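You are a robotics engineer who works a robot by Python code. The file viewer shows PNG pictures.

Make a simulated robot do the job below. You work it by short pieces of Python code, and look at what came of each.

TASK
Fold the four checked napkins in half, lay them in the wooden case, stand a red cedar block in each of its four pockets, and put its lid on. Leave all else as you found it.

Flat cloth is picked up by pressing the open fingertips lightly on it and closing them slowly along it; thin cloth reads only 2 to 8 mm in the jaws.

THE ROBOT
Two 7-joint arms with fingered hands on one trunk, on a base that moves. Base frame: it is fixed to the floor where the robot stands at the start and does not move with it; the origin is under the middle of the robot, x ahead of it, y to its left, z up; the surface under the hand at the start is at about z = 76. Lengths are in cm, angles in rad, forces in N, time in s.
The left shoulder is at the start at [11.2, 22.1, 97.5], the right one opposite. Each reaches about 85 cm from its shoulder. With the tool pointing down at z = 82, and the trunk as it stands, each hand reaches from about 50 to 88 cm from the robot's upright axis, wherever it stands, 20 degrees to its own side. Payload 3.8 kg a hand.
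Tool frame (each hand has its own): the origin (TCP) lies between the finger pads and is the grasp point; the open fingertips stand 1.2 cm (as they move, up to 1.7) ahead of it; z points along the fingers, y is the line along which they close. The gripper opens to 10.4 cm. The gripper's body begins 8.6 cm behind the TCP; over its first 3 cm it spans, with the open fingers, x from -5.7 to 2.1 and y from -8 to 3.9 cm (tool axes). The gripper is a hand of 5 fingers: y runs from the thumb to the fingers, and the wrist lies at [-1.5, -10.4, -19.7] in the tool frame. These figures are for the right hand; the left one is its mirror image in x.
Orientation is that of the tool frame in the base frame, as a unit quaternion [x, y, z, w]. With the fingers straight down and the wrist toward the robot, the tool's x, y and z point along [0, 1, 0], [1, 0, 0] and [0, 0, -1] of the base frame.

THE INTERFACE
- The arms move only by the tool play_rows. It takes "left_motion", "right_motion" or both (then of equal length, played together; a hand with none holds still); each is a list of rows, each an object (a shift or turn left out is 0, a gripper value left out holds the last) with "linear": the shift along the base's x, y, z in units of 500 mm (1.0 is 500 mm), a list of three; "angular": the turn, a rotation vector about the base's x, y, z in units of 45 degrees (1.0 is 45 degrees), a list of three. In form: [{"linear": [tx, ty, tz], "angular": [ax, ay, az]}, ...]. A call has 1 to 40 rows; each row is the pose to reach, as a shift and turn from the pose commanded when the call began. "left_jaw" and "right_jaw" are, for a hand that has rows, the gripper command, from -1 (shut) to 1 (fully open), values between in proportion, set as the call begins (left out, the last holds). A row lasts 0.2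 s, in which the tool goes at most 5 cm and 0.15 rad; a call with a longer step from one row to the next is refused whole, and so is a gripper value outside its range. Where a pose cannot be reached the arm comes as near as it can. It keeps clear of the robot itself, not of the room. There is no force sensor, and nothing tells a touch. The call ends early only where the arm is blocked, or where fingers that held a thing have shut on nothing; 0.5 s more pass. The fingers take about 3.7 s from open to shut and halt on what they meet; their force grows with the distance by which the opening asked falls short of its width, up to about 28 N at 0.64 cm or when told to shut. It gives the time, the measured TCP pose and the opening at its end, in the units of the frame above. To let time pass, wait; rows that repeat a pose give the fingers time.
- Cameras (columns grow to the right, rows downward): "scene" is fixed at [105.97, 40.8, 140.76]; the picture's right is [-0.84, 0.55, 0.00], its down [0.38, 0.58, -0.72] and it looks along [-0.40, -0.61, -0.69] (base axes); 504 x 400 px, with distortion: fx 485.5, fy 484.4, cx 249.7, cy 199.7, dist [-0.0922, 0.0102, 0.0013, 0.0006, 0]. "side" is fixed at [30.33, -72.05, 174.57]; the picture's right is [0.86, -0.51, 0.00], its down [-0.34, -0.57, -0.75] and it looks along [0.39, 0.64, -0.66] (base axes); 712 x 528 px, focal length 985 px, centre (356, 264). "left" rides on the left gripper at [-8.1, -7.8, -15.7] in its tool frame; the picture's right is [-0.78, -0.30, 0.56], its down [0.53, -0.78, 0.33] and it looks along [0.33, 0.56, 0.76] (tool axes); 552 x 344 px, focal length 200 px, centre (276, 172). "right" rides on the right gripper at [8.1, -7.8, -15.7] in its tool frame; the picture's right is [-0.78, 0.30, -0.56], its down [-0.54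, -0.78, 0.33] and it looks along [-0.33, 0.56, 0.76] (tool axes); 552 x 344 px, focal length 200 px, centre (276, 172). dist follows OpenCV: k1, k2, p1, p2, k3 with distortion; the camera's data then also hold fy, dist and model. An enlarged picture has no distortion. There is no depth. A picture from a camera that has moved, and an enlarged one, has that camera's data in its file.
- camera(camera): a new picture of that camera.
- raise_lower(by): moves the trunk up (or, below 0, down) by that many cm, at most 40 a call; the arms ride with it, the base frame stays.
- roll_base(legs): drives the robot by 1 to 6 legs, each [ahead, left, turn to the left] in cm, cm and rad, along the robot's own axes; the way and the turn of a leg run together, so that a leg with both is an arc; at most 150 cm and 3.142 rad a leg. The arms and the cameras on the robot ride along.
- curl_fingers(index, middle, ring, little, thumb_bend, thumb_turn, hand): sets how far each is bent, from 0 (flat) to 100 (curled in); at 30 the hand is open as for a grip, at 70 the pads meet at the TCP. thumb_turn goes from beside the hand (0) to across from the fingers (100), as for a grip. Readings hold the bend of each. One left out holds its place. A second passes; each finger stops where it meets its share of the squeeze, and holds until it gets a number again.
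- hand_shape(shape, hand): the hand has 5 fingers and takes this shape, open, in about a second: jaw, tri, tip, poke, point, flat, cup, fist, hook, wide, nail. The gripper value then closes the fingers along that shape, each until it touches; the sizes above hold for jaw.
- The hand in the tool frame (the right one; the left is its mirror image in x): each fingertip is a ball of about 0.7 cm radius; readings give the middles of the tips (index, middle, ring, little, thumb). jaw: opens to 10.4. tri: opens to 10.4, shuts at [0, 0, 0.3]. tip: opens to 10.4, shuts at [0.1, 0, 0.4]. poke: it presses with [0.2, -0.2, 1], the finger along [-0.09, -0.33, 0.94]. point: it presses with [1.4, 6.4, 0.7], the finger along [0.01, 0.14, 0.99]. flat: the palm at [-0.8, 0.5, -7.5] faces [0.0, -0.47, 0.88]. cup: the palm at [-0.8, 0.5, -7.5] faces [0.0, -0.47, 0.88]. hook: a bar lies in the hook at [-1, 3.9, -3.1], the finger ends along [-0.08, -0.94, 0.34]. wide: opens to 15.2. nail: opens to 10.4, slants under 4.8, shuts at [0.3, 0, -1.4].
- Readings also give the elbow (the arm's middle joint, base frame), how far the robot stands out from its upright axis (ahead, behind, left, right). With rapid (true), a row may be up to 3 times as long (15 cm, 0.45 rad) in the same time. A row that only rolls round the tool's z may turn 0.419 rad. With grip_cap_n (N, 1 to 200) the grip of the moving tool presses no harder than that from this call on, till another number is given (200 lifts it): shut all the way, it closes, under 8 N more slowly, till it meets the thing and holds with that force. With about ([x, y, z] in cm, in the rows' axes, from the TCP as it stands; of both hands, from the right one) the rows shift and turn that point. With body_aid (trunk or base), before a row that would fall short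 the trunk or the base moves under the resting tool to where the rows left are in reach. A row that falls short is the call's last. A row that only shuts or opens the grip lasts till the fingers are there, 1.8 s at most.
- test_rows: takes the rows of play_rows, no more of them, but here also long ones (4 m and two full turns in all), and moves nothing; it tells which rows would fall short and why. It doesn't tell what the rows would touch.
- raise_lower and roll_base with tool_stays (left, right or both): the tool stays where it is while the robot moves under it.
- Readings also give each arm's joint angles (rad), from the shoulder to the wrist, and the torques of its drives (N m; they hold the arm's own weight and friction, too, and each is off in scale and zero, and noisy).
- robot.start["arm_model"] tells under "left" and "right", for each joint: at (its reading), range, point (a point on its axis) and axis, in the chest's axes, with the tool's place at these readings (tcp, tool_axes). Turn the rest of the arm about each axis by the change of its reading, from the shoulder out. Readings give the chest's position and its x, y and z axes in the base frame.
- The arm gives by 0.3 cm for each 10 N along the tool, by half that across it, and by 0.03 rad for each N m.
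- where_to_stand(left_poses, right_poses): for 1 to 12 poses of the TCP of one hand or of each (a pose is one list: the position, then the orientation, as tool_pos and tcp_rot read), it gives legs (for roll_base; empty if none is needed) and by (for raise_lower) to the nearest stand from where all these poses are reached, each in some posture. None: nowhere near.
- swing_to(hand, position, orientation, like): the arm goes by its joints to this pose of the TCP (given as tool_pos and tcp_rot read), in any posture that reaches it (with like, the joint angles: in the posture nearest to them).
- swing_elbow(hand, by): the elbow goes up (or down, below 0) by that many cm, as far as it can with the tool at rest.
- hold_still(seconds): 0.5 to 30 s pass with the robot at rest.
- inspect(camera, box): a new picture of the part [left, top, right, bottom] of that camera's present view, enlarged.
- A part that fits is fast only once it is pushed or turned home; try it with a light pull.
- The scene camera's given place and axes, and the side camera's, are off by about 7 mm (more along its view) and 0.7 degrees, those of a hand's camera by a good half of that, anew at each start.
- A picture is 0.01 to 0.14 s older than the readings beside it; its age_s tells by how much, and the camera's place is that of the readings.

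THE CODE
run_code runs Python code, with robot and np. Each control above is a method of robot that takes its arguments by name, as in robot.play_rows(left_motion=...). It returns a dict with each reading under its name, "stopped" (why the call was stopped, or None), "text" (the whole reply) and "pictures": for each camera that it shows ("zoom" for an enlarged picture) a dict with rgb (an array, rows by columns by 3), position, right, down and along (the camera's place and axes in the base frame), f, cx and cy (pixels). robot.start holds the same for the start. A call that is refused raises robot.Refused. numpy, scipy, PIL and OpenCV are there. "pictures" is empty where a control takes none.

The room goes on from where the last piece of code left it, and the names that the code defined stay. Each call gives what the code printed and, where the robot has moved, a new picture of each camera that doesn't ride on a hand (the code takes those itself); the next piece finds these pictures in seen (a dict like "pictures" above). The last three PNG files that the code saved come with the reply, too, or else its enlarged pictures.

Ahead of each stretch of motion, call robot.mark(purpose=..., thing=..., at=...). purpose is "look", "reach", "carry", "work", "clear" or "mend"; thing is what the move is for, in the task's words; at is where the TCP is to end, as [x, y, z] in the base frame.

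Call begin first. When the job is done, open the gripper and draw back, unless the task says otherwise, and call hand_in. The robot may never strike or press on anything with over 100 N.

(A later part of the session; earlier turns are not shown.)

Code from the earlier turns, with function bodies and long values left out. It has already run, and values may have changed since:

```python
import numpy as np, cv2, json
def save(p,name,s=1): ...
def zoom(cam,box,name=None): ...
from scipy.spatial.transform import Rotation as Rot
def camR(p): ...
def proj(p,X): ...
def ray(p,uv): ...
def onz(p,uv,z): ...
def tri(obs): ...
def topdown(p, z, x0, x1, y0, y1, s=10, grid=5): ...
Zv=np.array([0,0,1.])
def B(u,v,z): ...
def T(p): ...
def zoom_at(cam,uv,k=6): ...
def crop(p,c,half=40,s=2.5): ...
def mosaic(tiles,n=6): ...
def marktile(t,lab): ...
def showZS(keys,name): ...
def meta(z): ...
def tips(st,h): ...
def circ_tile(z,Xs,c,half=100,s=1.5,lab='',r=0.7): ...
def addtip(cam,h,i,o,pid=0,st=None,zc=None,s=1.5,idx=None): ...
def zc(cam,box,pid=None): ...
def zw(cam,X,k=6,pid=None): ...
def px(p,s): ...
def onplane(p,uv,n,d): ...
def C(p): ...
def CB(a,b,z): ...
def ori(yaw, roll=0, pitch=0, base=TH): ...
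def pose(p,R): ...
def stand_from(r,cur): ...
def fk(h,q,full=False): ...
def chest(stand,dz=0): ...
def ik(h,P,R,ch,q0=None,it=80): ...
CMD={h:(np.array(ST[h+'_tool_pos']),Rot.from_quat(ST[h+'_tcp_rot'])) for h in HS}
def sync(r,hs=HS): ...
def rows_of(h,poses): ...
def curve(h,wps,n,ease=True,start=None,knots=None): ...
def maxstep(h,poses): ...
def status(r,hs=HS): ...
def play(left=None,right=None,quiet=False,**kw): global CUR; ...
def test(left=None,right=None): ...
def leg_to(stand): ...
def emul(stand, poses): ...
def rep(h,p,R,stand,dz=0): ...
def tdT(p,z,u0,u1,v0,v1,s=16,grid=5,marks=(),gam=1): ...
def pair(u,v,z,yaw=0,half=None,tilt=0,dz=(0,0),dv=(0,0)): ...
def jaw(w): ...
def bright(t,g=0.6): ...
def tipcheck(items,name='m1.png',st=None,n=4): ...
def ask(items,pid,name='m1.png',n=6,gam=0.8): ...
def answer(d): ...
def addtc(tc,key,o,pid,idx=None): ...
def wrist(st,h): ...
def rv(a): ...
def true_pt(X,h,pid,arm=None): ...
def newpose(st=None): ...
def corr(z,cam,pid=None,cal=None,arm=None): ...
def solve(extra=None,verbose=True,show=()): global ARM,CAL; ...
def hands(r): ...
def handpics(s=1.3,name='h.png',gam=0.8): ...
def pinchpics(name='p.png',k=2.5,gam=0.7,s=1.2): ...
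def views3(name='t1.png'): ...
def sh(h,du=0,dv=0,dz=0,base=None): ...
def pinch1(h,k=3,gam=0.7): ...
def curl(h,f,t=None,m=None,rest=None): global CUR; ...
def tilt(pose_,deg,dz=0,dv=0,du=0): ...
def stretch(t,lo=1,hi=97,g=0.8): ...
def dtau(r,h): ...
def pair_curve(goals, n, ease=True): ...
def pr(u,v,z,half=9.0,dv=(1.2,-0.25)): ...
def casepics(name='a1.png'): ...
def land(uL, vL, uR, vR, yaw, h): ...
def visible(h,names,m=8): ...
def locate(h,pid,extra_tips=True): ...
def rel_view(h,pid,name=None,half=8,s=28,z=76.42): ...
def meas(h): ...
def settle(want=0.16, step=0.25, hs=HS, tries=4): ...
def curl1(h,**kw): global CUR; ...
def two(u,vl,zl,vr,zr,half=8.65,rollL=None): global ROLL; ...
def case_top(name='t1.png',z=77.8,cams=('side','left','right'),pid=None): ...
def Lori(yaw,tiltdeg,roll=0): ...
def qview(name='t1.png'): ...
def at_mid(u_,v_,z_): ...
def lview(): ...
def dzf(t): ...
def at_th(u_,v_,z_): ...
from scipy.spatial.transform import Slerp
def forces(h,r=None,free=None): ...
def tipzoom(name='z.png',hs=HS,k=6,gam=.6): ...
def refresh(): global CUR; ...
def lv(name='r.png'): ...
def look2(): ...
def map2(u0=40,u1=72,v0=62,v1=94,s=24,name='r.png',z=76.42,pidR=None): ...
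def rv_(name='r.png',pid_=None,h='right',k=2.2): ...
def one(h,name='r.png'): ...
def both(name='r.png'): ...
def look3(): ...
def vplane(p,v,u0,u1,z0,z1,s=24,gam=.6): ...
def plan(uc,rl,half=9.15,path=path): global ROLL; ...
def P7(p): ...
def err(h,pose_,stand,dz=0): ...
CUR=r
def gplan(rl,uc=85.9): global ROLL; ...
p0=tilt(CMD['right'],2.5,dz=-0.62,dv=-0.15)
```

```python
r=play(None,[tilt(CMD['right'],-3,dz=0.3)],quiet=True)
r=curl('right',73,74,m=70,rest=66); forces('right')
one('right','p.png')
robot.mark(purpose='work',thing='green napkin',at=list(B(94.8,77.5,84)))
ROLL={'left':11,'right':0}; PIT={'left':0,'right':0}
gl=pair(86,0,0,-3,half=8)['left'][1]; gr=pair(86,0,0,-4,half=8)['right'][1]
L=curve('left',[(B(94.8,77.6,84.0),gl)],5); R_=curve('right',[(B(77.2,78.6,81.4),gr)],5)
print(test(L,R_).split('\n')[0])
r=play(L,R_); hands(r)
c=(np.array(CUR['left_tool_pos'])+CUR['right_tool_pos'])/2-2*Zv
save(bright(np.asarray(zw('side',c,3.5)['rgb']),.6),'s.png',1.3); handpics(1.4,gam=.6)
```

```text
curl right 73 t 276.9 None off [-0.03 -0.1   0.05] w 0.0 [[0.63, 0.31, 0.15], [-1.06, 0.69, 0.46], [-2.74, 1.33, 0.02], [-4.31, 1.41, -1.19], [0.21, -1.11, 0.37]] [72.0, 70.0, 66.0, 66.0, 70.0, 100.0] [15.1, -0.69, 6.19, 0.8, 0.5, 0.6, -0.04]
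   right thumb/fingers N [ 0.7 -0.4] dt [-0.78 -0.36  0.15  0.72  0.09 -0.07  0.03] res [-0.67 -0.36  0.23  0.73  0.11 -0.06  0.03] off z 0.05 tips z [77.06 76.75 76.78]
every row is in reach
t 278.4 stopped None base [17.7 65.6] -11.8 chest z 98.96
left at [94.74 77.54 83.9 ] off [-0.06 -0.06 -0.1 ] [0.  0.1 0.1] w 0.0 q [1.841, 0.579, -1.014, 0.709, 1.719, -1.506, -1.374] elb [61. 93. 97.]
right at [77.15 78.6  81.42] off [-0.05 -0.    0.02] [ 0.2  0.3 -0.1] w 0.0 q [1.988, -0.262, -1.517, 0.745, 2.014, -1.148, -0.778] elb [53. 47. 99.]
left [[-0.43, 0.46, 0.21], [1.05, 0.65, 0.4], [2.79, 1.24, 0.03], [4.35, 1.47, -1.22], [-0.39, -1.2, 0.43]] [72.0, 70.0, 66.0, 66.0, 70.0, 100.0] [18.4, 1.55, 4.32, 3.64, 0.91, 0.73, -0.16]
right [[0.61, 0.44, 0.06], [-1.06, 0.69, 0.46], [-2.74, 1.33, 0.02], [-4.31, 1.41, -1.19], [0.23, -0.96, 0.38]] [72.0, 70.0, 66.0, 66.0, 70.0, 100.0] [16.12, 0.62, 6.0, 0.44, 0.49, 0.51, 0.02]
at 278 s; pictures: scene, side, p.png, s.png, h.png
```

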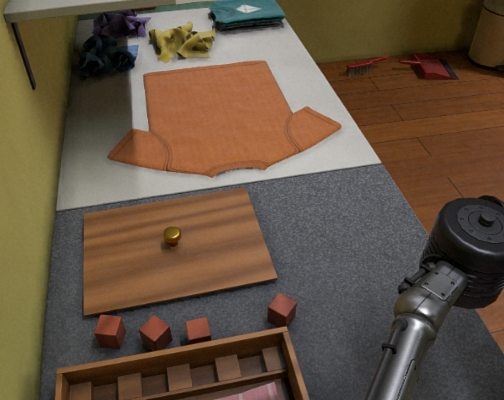

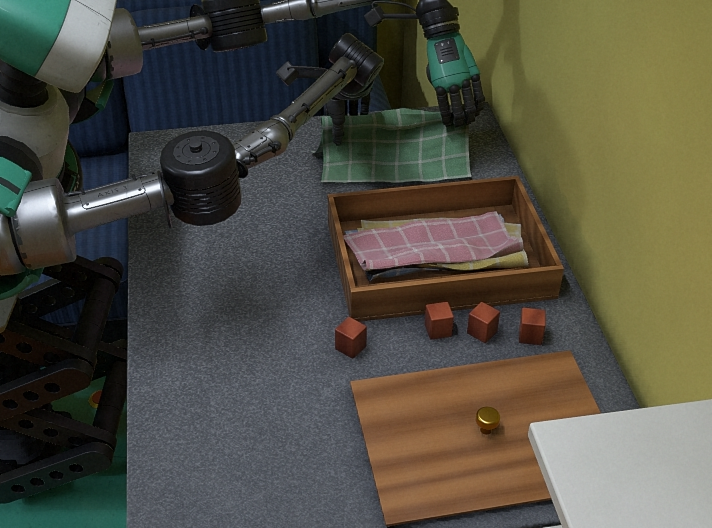

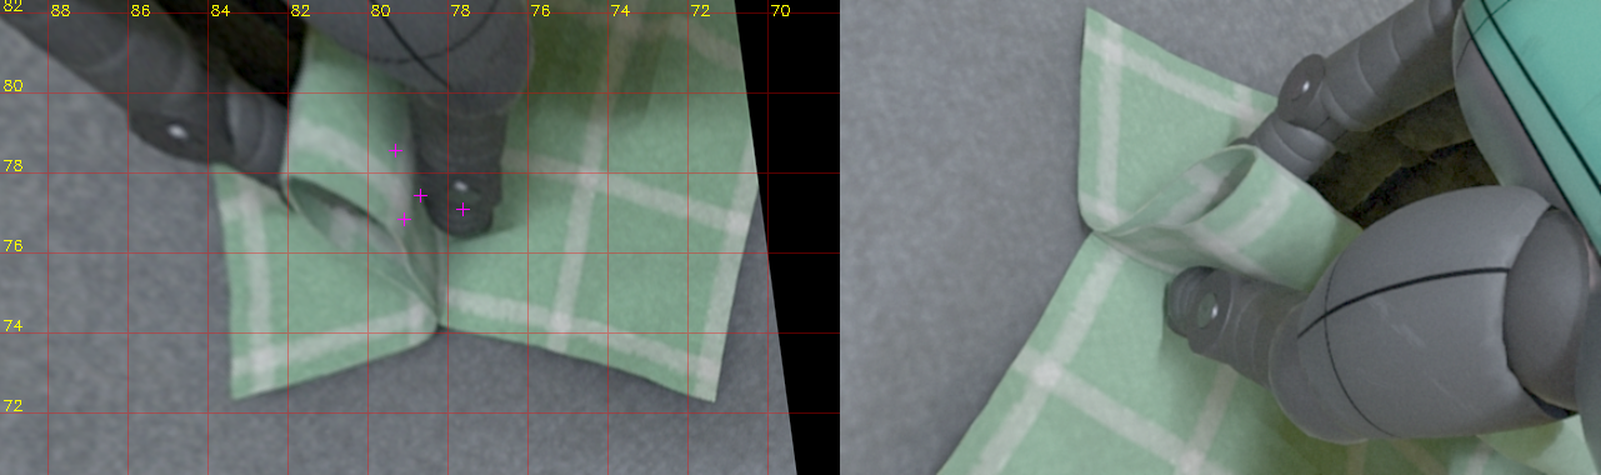

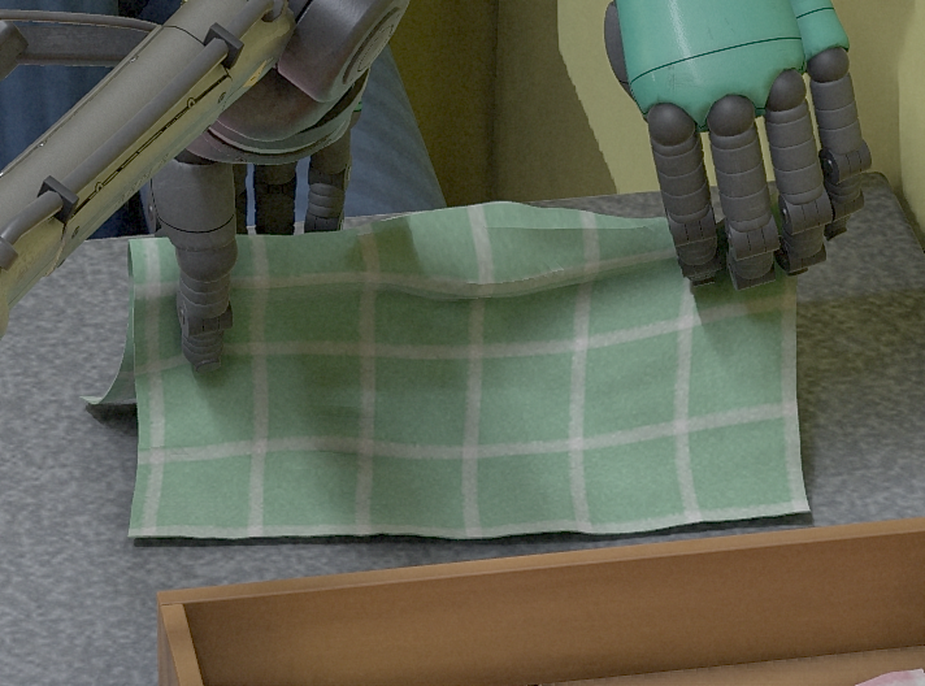

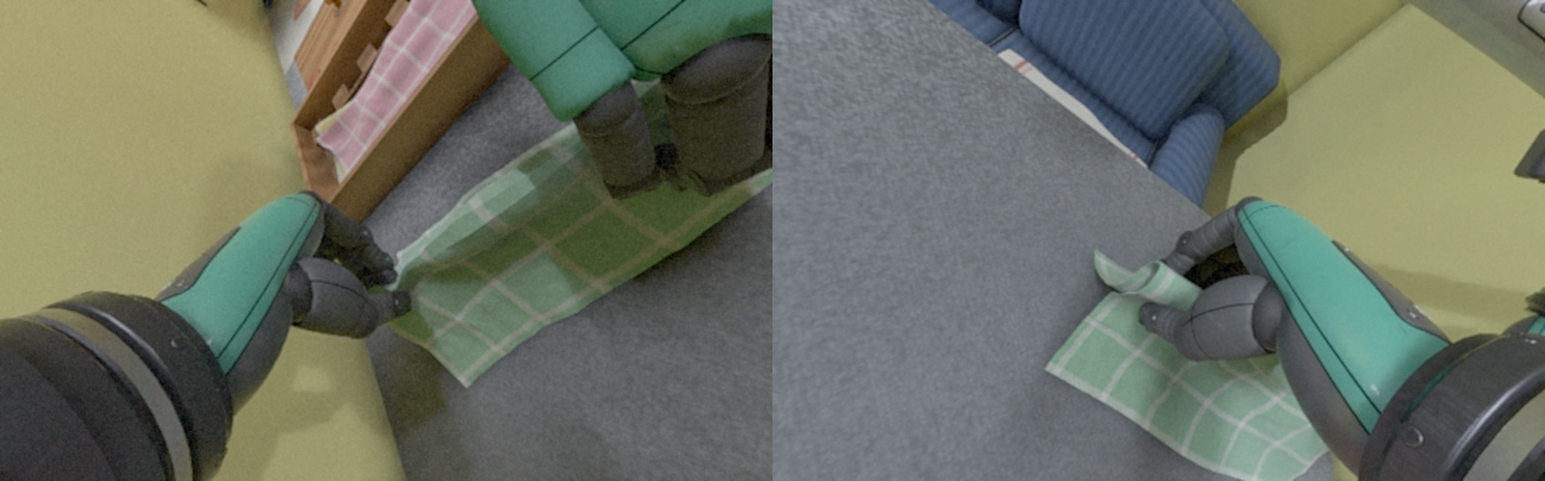

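```python
ROLL={'left':22,'right':-3}; PIT={'left':0,'right':0}
gA=two(87.0,68.5,89.6,68.5,87.5,half=9.1)
ROLL['left']=17; gM=two(86.5,75,88.6,75.8,86.4,half=9.0); ROLL['left']=22
L,R_=pair_curve([gM,gA],8); print(test(L,R_).split('\n')[0])
robot.mark(purpose='carry',thing='green napkin',at=list(B(96,51,81.5)))
r=play(L,R_); hands(r)
c=(np.array(CUR['left_tool_pos'])+CUR['right_tool_pos'])/2-3*Zv
zs=zw('side',c,3)
b=robot.camera(camera='left')['pictures']['left']
zl=corr(zoom_at('left',proj(b,c+B(2,0,1)),1.4),'left')
b=robot.camera(camera='right')['pictures']['right']
zr=corr(zoom_at('right',proj(b,c-B(7,0,1)),1.8),'right')
save(np.hstack([bright(np.asarray(z['rgb']),.55) for z in(zl,zr)]),'r.png',1.5)
save(vplane(zs,67.8,70,104,76,98),'s.png',1.3)
```

```text
every row is in reach
t 280.6 stopped None base [17.7 65.6] -11.8 chest z 98.87
left at [96.07 68.39 89.52] off [-0.03 -0.11 -0.08] [-0.1 -0.1 -0.1] w 0.0 q [1.899, 0.52, -1.051, 0.904, 1.627, -1.312, -1.182] elb [62. 92. 98.]
right at [77.87 68.25 87.25] off [-0.03 -0.05  0.1 ] [0.1 0.2 0.1] w 0.0 q [2.061, 0.049, -1.45, 1.011, 2.042, -1.255, -0.84] elb [ 53.  37. 101.]
left [[-0.43, 0.46, 0.21], [1.05, 0.65, 0.4], [2.79, 1.24, 0.03], [4.35, 1.47, -1.22], [-0.41, -1.02, 0.35]] [71.0, 70.0, 66.0, 66.0, 70.0, 99.0] [18.66, 1.53, 5.32, 3.35, 0.43, 1.32, -0.12]
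right [[0.61, 0.44, 0.06], [-1.06, 0.69, 0.46], [-2.74, 1.33, 0.02], [-4.31, 1.41, -1.19], [0.22, -0.94, 0.4]] [72.0, 70.0, 66.0, 66.0, 70.0, 100.0] [16.27, -0.1, 7.1, 0.17, 0.74, 0.18, -0.02]
at 281 s; pictures: scene, side, r.png, s.png
```

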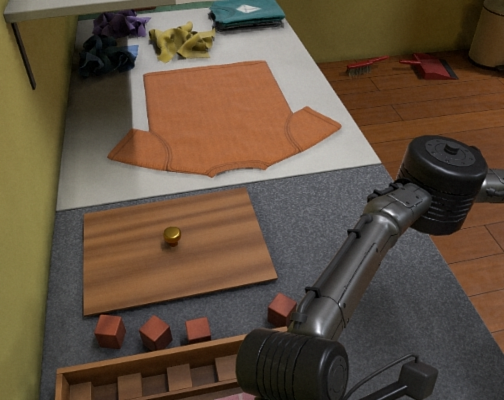

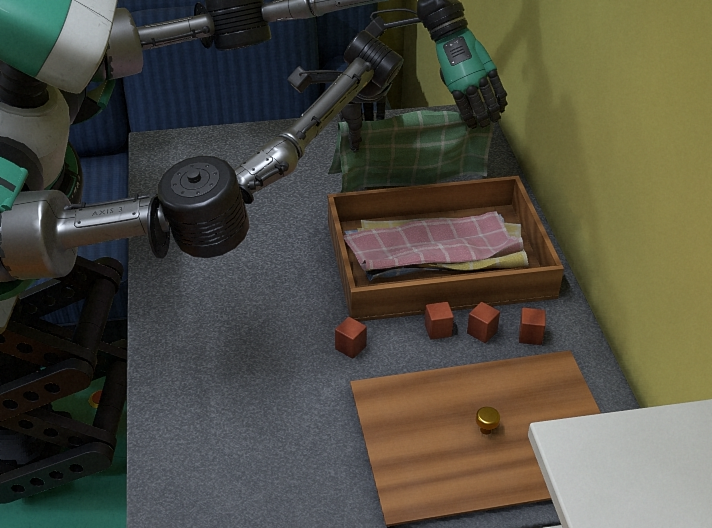

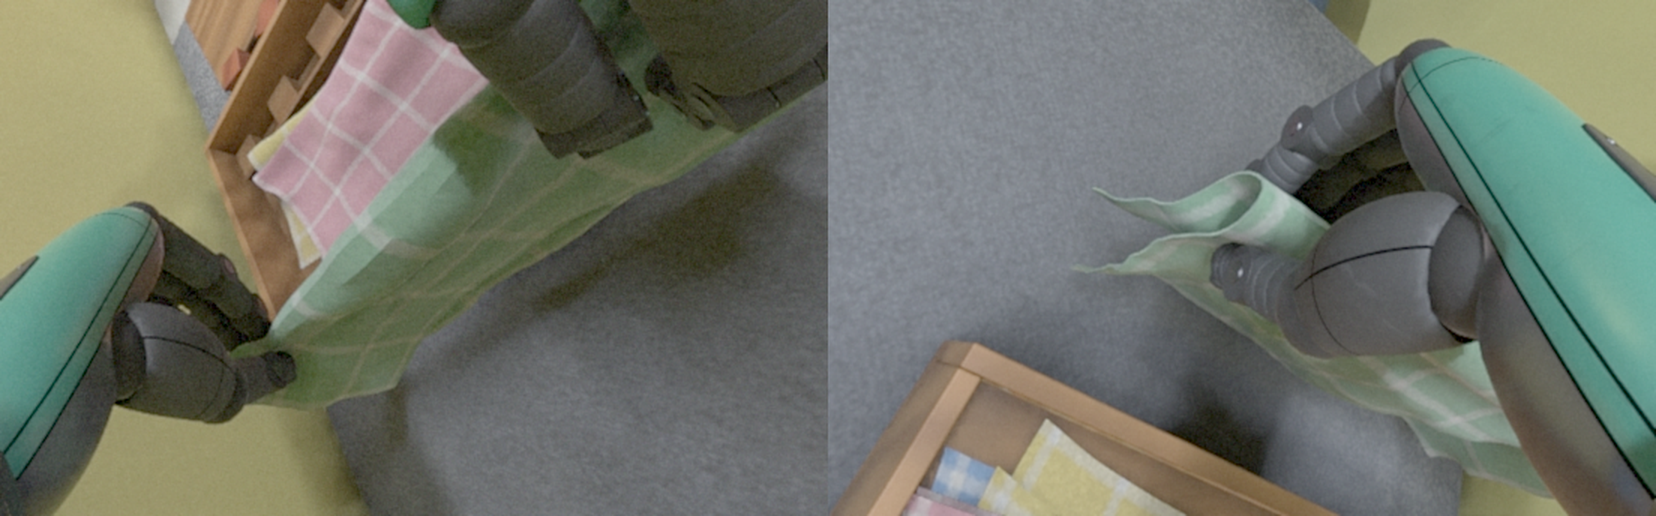

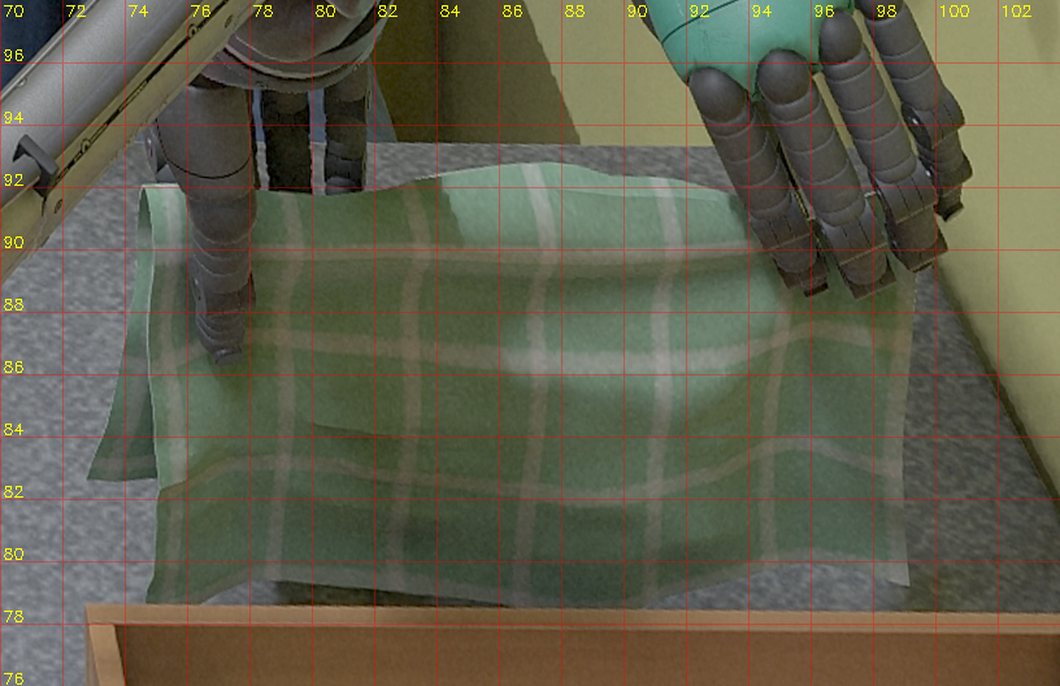

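```python
def twoT(u,vl,zl,vr,zr,tl,tr,half=9.1):
    g=two(u,vl,zl,vr,zr,half=half); return {'left':tilt(g['left'],tl),'right':tilt(g['right'],tr)}
ROLL={'left':26,'right':-4}
pts=[(87.4,62.5,88.4,63.3,86.9,0,2),(87.6,59,86.6,60.3,85.6,3,7),(87.6,55.6,84.7,57.3,84.2,7,13),(87.6,52.6,82.9,54.4,82.8,12,20),(87.6,50.6,81.5,52.4,81.5,15,25)]
L2,R2=pair_curve([twoT(*p) for p in pts],14)
t=test(L2,R2); print(t[:200])
if 'every row' in t:
    FREE=CUR
    r=play(L2,R2); forces('left'); forces('right'); casepics('a1.png'); handpics(1.4,gam=.6)
```

```text
left hand would fall short: row 12, 13, 14 (row 12: the arm is stretched; short by 0.7 cm and 0.017 rad; no clear posture reaches the last pose from here; it does with the base 20.0 cm ahead and 0.0 t
at 281 s; pictures: scene, side
```

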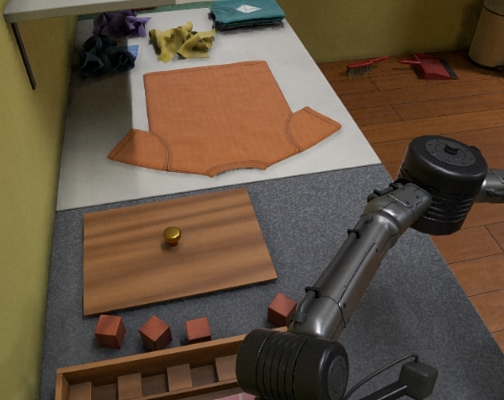

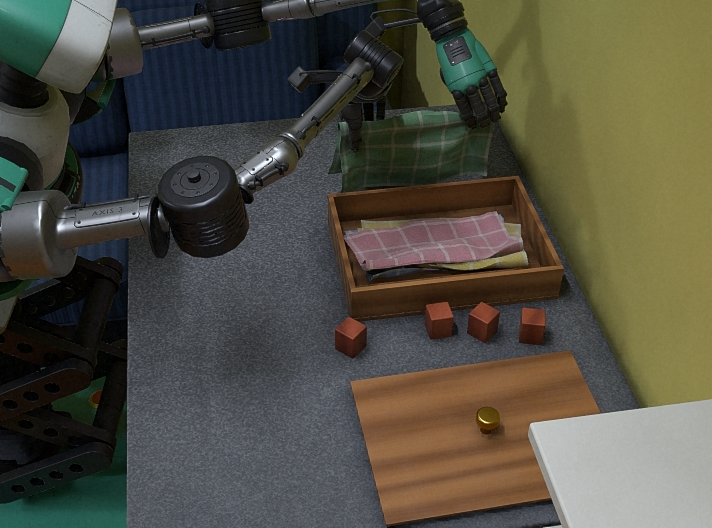

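```python
def lay(tl,rl,u=87.6,tr=25):
    global ROLL
    ROLL={'left':rl,'right':-4}
    pts=[(u-.2,62.5,88.4,63.3,86.9,0,.08*tr),(u,59,86.6,60.3,85.6,.2*tl,.28*tr),(u,55.6,84.7,57.3,84.2,.47*tl,.52*tr),(u,52.6,82.9,54.4,82.8,.8*tl,.8*tr),(u,50.6,81.5,52.4,81.5,tl,tr)]
    return pair_curve([twoT(*p) for p in pts],14)
for tl,rl in ((10,30),(8,30),(5,28),(5,30),(0,28),(8,33)):
    L2,R2=lay(tl,rl); t=test(L2,R2); print(tl,rl,[l[:110] for l in t.split('\n') if 'fingertips' not in l],err('left',L2[-1],(17.7,65.6,-11.8)))
def campos(h,pose_): return pose_[0]+pose_[1].apply([-8.1 if h=='left' else 8.1,-7.8,-15.7])
def wr(h,pose_): return pose_[0]+pose_[1].apply([1.5 if h=='left' else -1.5,-10.4,-19.7])
print(T(campos('left',L2[-1])),T(wr('left',L2[-1])),T(campos('right',R2[-1])),T(wr('right',R2[-1])))
```

```text
10 30 ['every row is in reach'] (np.float64(0.0), 0.45)
8 30 ['every row is in reach'] (np.float64(0.0), 0.52)
5 28 ['every row is in reach'] (np.float64(0.0), 0.48)
5 30 ['every row is in reach'] (np.float64(0.0), 0.59)
0 28 ['every row is in reach'] (np.float64(0.0), 0.61)
8 33 ['every row is in reach'] (np.float64(0.0), 0.66)
[81.462 57.31  91.285] [ 87.37   58.611 100.135] [69.22  38.863 91.588] [78.482 34.424 94.66 ]
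at 281 s; pictures: scene, side
```

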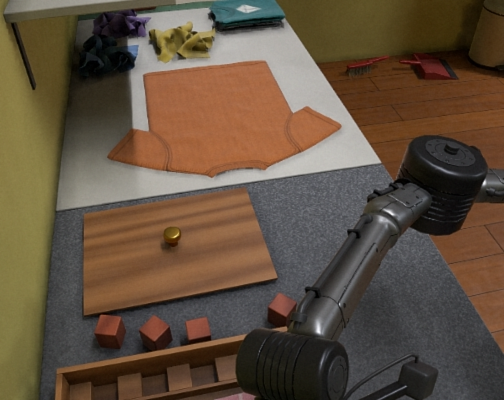

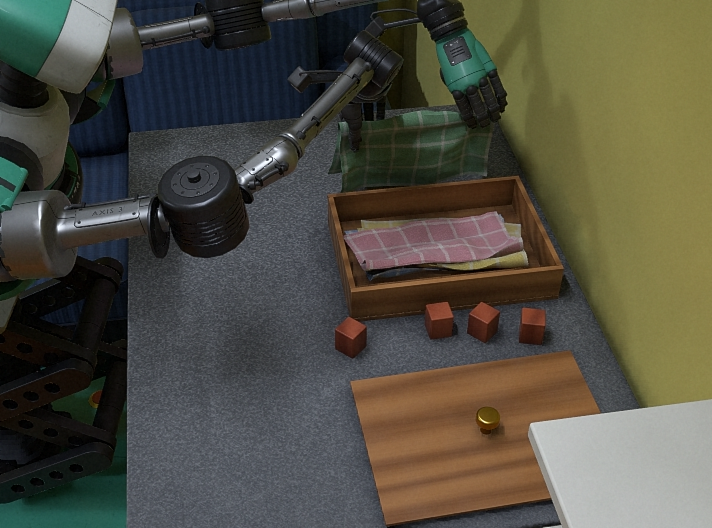

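```python
L2,R2=lay(8,29); t=test(L2,R2); print(t[:60])
if 'every row' in t:
    FREE=CUR
    r=play(L2,R2); forces('left'); forces('right'); casepics('a1.png'); handpics(1.4,gam=.6)
```

```text
every row is in reach
left fingertips at the last pose, as n
t 284.7 stopped None base [17.7 65.6] -11.8 chest z 98.88
left at [96.63 50.56 81.5 ] off [-0.07 -0.04 -0.  ] [-0.1 -0.4  0.1] w 0.0 q [1.89, 0.021, -1.203, 0.539, 1.395, -1.044, -1.133] elb [61. 77. 97.]
right at [78.47 52.16 81.17] off [-0.03 -0.04  0.02] [-0.1  0.1 -0. ] w 0.0 q [1.693, 0.531, -1.23, 1.18, 2.288, -1.222, -1.302] elb [47. 24. 92.]
   left thumb/fingers N [-20.8  20.2] dt [ 1.11 -0.35 -1.98  0.22 -0.1  -0.19  0.03] res [ 0.83 -0.36 -1.82  0.2   0.07  0.04  0.11] off z -0.0 tips z [81.05 81.57 81.14]
   right thumb/fingers N [-1.8  0. ] dt [0.42 0.45 0.66 2.35 0.29 0.07 0.02] res [-0.5   0.54 -0.11  2.18  0.01 -0.02 -0.01] off z 0.02 tips z [81.27 81.1  80.34]
at 285 s; pictures: scene, side, a1.png, h.png
```

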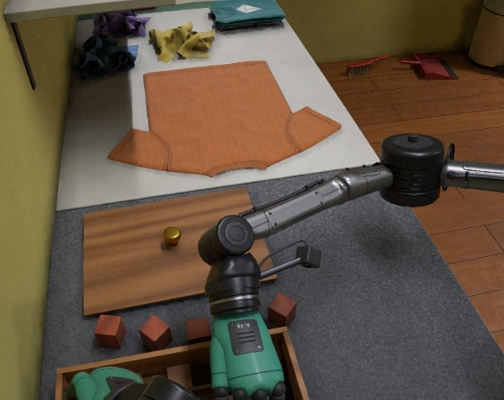

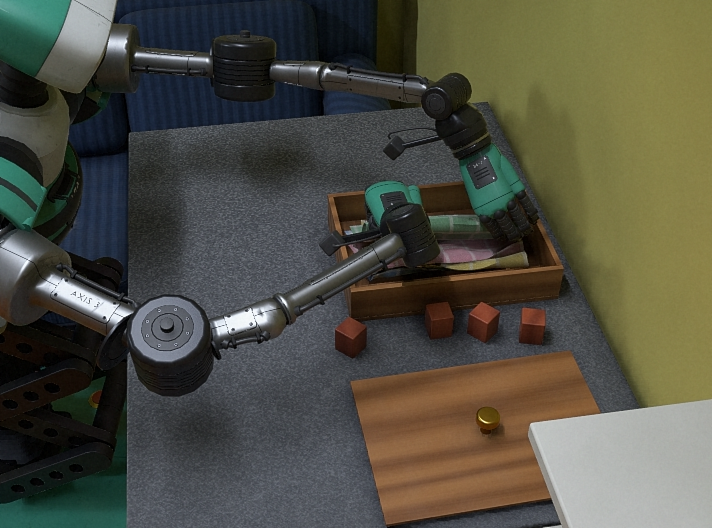

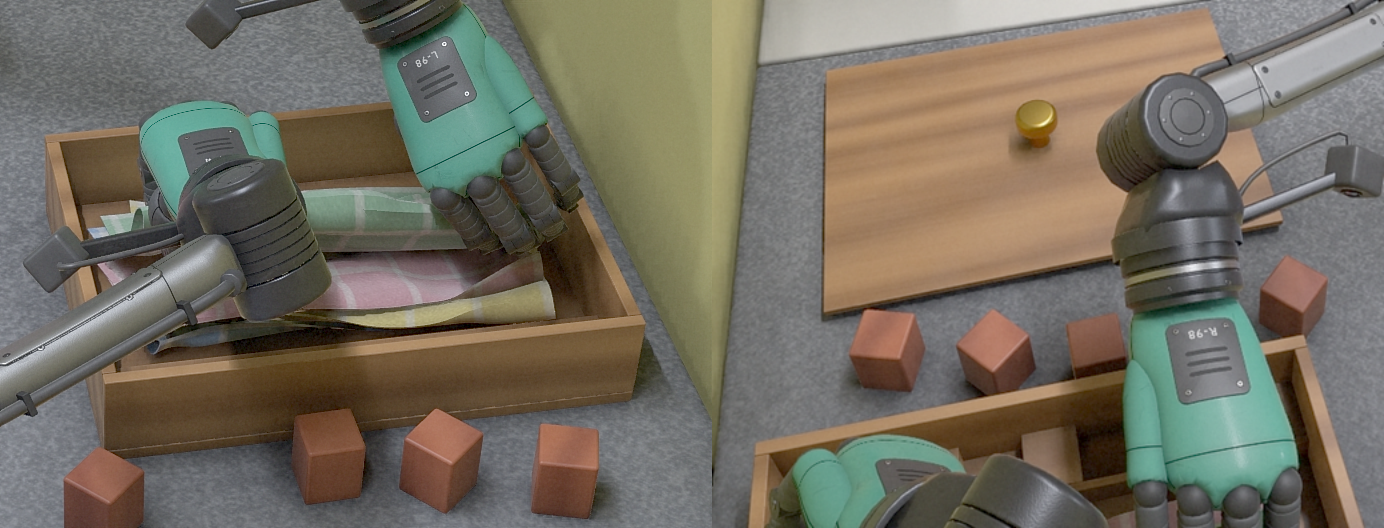

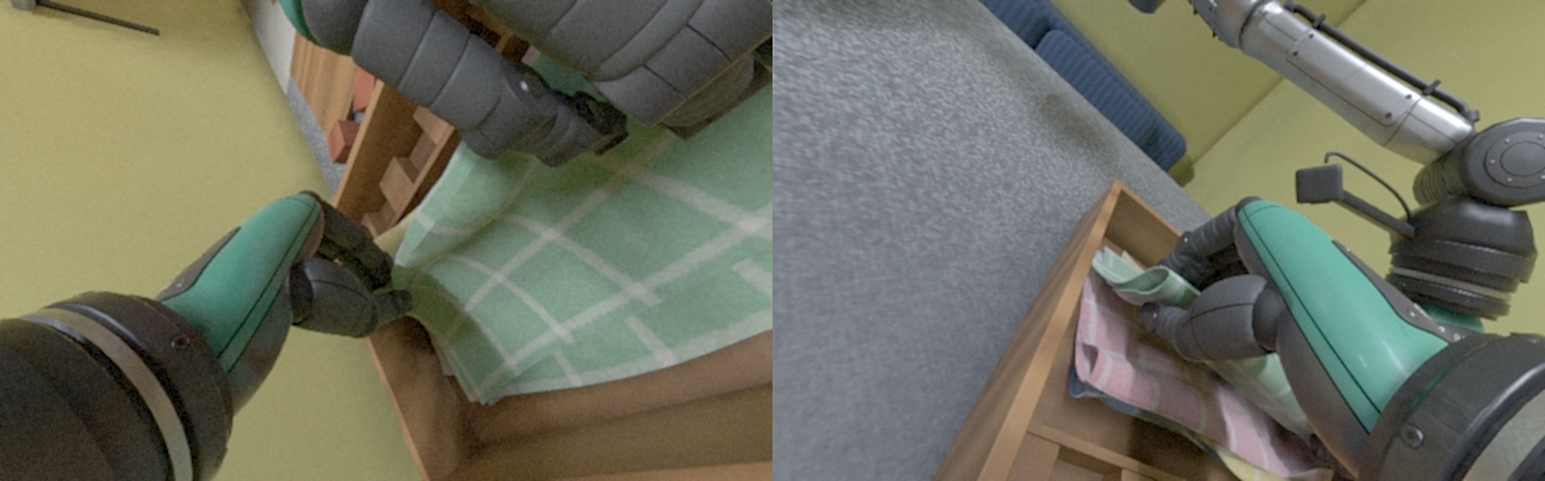

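```python
robot.mark(purpose='clear',thing='green napkin',at=list(sh('left',dz=7.5,dv=-3.5,du=-1.5)[0]))
r=play([CMD['left']]*2,[CMD['right']]*2,left_jaw=jaw(4),right_jaw=jaw(4.5),quiet=True)
L=curve('left',[sh('left',dz=1.8,dv=-0.8,du=-.6),sh('left',dz=3.2,dv=-2.6,du=-1.2),tilt(sh('left',dz=7.5,dv=-3.5,du=-2),-8)],7)
R_=curve('right',[sh('right',dz=1.8,dv=-1),sh('right',dz=3.2,dv=-3.2),tilt(sh('right',dz=7.8,dv=-5),-15)],7)
t=test(L,R_); print(t[:100])
r=play(L,R_)
casepics('a1.png'); case_top(z=78.8); handpics(1.4,gam=.6)
```

```text
every row is in reach
left fingertips at the last pose, as now bent (base frame): [[103.8, 8.5, 88.3
t 287.8 stopped None base [17.7 65.6] -11.8 chest z 98.91
left at [94.69 47.05 88.97] off [-0.01 -0.05 -0.03] [ 0.1 -0.2  0.2] w 3.96 q [1.998, 0.052, -1.267, 0.637, 1.55, -1.023, -1.012] elb [ 61.  78. 100.]
right at [78.53 47.16 88.93] off [ 0.03 -0.04 -0.02] [ 0.2  0.2 -0.1] w 4.42 q [1.948, 0.527, -1.292, 1.121, 2.178, -1.426, -1.152] elb [48. 24. 99.]
at 288 s; pictures: scene, side, a1.png, t1.png, h.png
```

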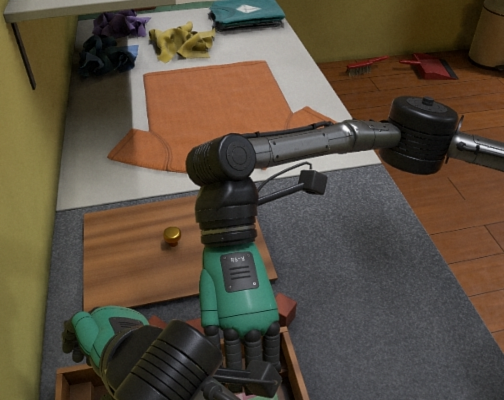

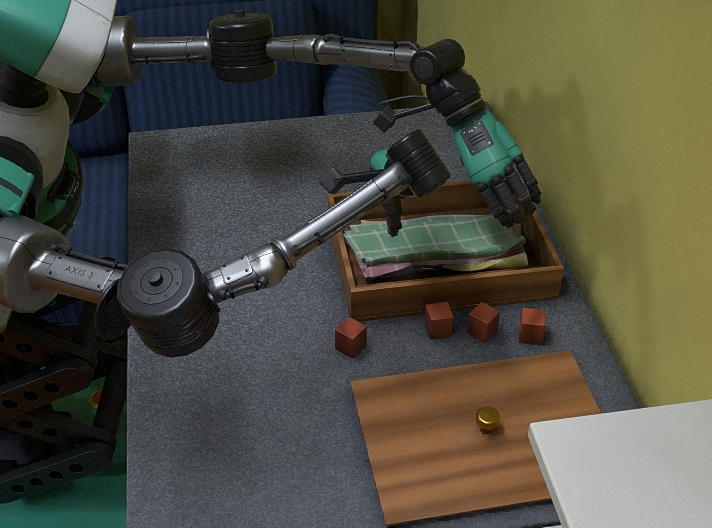

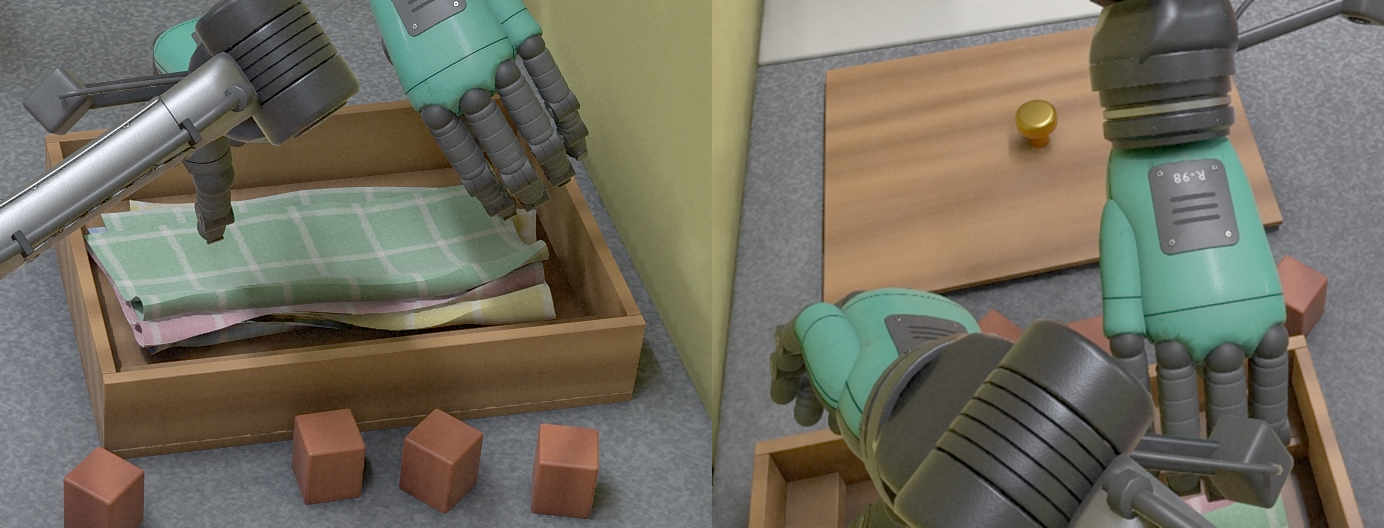

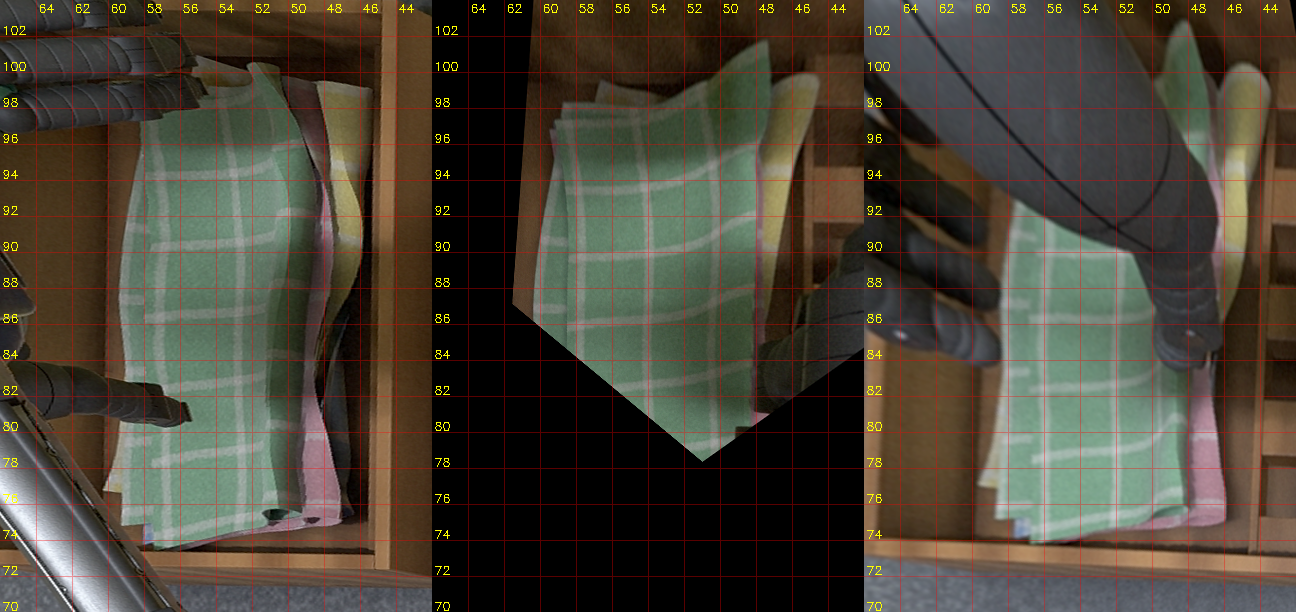

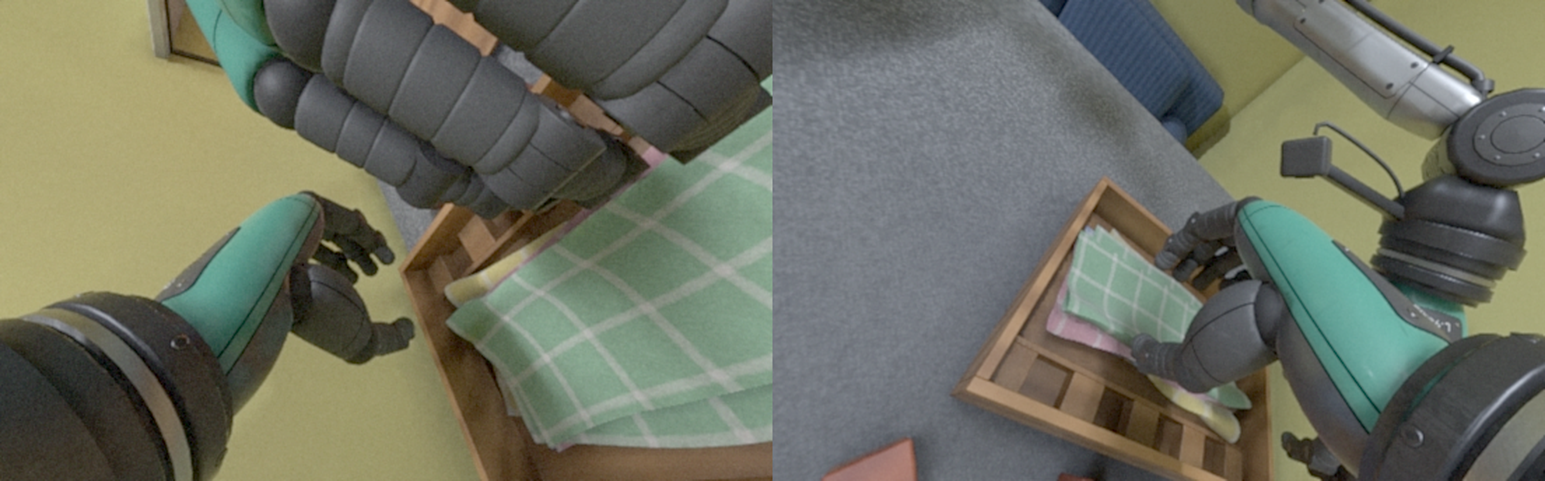

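```python
ST=(17.7,65.6,-11.8)
pk=[T(CB(a,-8.6,0))[:2] for a in (9.9,3.3,-3.3,-9.9)]; print(np.round(pk,2))
for nm,p,yaw in [('b4',(96,33.9,79.4),-18.5),('b3',(89.5,35.8,79.4),-49.5),('b3',(89.5,35.8,79.4),40.5),('b2',(83.5,37.2,79.4),1.3),('b1',(70.4,36.1,79.4),42),('b1',(70.4,36.1,79.4),-48),('p4',(*pk[0],80.2),-.8),('p4h',(*pk[0],86.5),-.8),('p1',(*pk[3],80.2),-.8),('knob',(84.9,18.1,79),0),('lid',(87.2,51.8,85),0)]:
    print(nm,yaw,[(pit,err('right',(B(*p),ori(yaw,0,pit)),ST)) for pit in (-8,0,8,14)])
print(robot.start['arm_model']['right']['range'])
```

```text
[[96.96 43.1 ]
 [90.36 43.19]
 [83.76 43.28]
 [77.16 43.37]]
b4 -18.5 [(-8, (np.float64(2.4), 0.08)), (0, (np.float64(0.0), 0.36)), (8, (np.float64(0.0), 0.79)), (14, (np.float64(0.0), 0.96))]
b3 -49.5 [(-8, (np.float64(0.0), 0.77)), (0, (np.float64(0.0), 0.96)), (8, (np.float64(0.0), 1.09)), (14, (np.float64(0.0), 1.17))]
b3 40.5 [(-8, (np.float64(0.0), 0.35)), (0, (np.float64(0.0), 0.69)), (8, (np.float64(0.0), 0.87)), (14, (np.float64(0.0), 0.96))]
b2 1.3 [(-8, (np.float64(0.0), 1.33)), (0, (np.float64(0.0), 1.49)), (8, (np.float64(0.0), 1.62)), (14, (np.float64(0.0), 1.71))]
b1 42 [(-8, (np.float64(0.0), 1.78)), (0, (np.float64(0.0), 1.85)), (8, (np.float64(0.0), 1.9)), (14, (np.float64(0.0), 1.94))]
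b1 -48 [(-8, (np.float64(0.0), 1.92)), (0, (np.float64(0.0), 2.0)), (8, (np.float64(0.0), 2.07)), (14, (np.float64(0.0), 2.11))]
p4 -0.8 [(-8, (np.float64(3.1), 0.08)), (0, (np.float64(0.3), 0.19)), (8, (np.float64(0.0), 0.73)), (14, (np.float64(0.0), 0.92))]
p4h -0.8 [(-8, (np.float64(3.6), 0.08)), (0, (np.float64(0.8), 0.1)), (8, (np.float64(0.0), 0.68)), (14, (np.float64(0.0), 0.9))]
p1 -0.8 [(-8, (np.float64(0.0), 1.68)), (0, (np.float64(0.0), 1.81)), (8, (np.float64(0.0), 1.93)), (14, (np.float64(0.0), 2.01))]
knob 0 [(-8, (np.float64(0.0), 0.83)), (0, (np.float64(0.0), 1.06)), (8, (np.float64(0.0), 1.23)), (14, (np.float64(0.0), 1.32))]
lid 0 [(-8, (np.float64(0.0), 1.02)), (0, (np.float64(0.0), 1.23)), (8, (np.float64(0.0), 1.4)), (14, (np.float64(0.0), 1.5))]
[[-1.15192, 2.96706], [-0.40143, 2.56563], [-2.56563, 2.56563], [0.03491, 2.51327], [-2.86234, 2.86234], [-2.00713, 2.00713], [-3.00197, 3.00197]]
at 288 s; pictures: none, as the robot has not moved
```

```python
ROLL={'left':10,'right':0}; PIT={'left':0,'right':0}
park=(B(80,77,92),pair(80,0,0,0,half=8)['left'][1])
hov=(B(96.2,33.6,85.2),ori(-19,0,9))
Lm=(B(91,62,91.5),Slerp([0,1],Rot.concatenate([CMD['left'][1],park[1]]))(.4))
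L=curve('left',[Lm,park],11); L=L+[L[-1]]*7
Rm_=Slerp([0,1],Rot.concatenate([CMD['right'][1],hov[1]]))
R_=curve('right',[(B(82,40,89.5),Rm_(.35)),(B(92,34.5,88),Rm_(.8)),hov],18)
t=test(L,R_); print([l for l in t.split('\n') if 'fingertips' not in l])
if 'every row' in t:
    robot.mark(purpose='reach',thing='red cedar block',at=list(hov[0]))
    r=play(L,R_)
    r=robot.hand_shape(shape='tri',hand='right'); CUR=r; hands(r); print(r['right_gripper_width'])
    handpics(1.4,gam=.7)
```

```text
['every row is in reach']
t 291.7 stopped None base [17.7 65.6] -11.8 chest z 99.01
left at [80.04 76.92 91.93] off [ 0.04 -0.08 -0.07] [-0.  -0.2 -0.1] w 3.96 q [1.881, 1.065, -1.091, 1.62, 1.92, -1.431, -0.827] elb [ 54. 106.  98.]
right at [96.13 33.63 85.23] off [-0.07  0.03  0.03] [ 0.1  0.2 -0. ] w 4.42 q [2.107, 0.309, -1.749, 0.81, 1.246, -0.962, 0.782] elb [ 51.  30. 102.]
left [[-0.62, 2.63, 0.42], [1.11, 2.67, 0.41], [2.81, 2.72, 0.04], [4.28, 2.94, -1.18], [0.03, -2.82, 0.32]] [55.0, 55.0, 55.0, 55.0, 54.0, 100.0] [13.36, 1.21, 6.89, 1.19, 0.64, 0.85, -0.1]
right [[0.79, 5.7, 0.38], [-0.89, 5.78, 0.35], [-2.45, -0.8, -5.02], [-3.59, -0.9, -5.66], [0.0, -5.99, 0.27]] [31.0, 30.0, 92.0, 93.0, 33.0, 97.0] [19.41, 0.29, 5.79, -1.53, -0.52, 0.64, -0.05]
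10.3
at 293 s; pictures: scene, side, h.png
```

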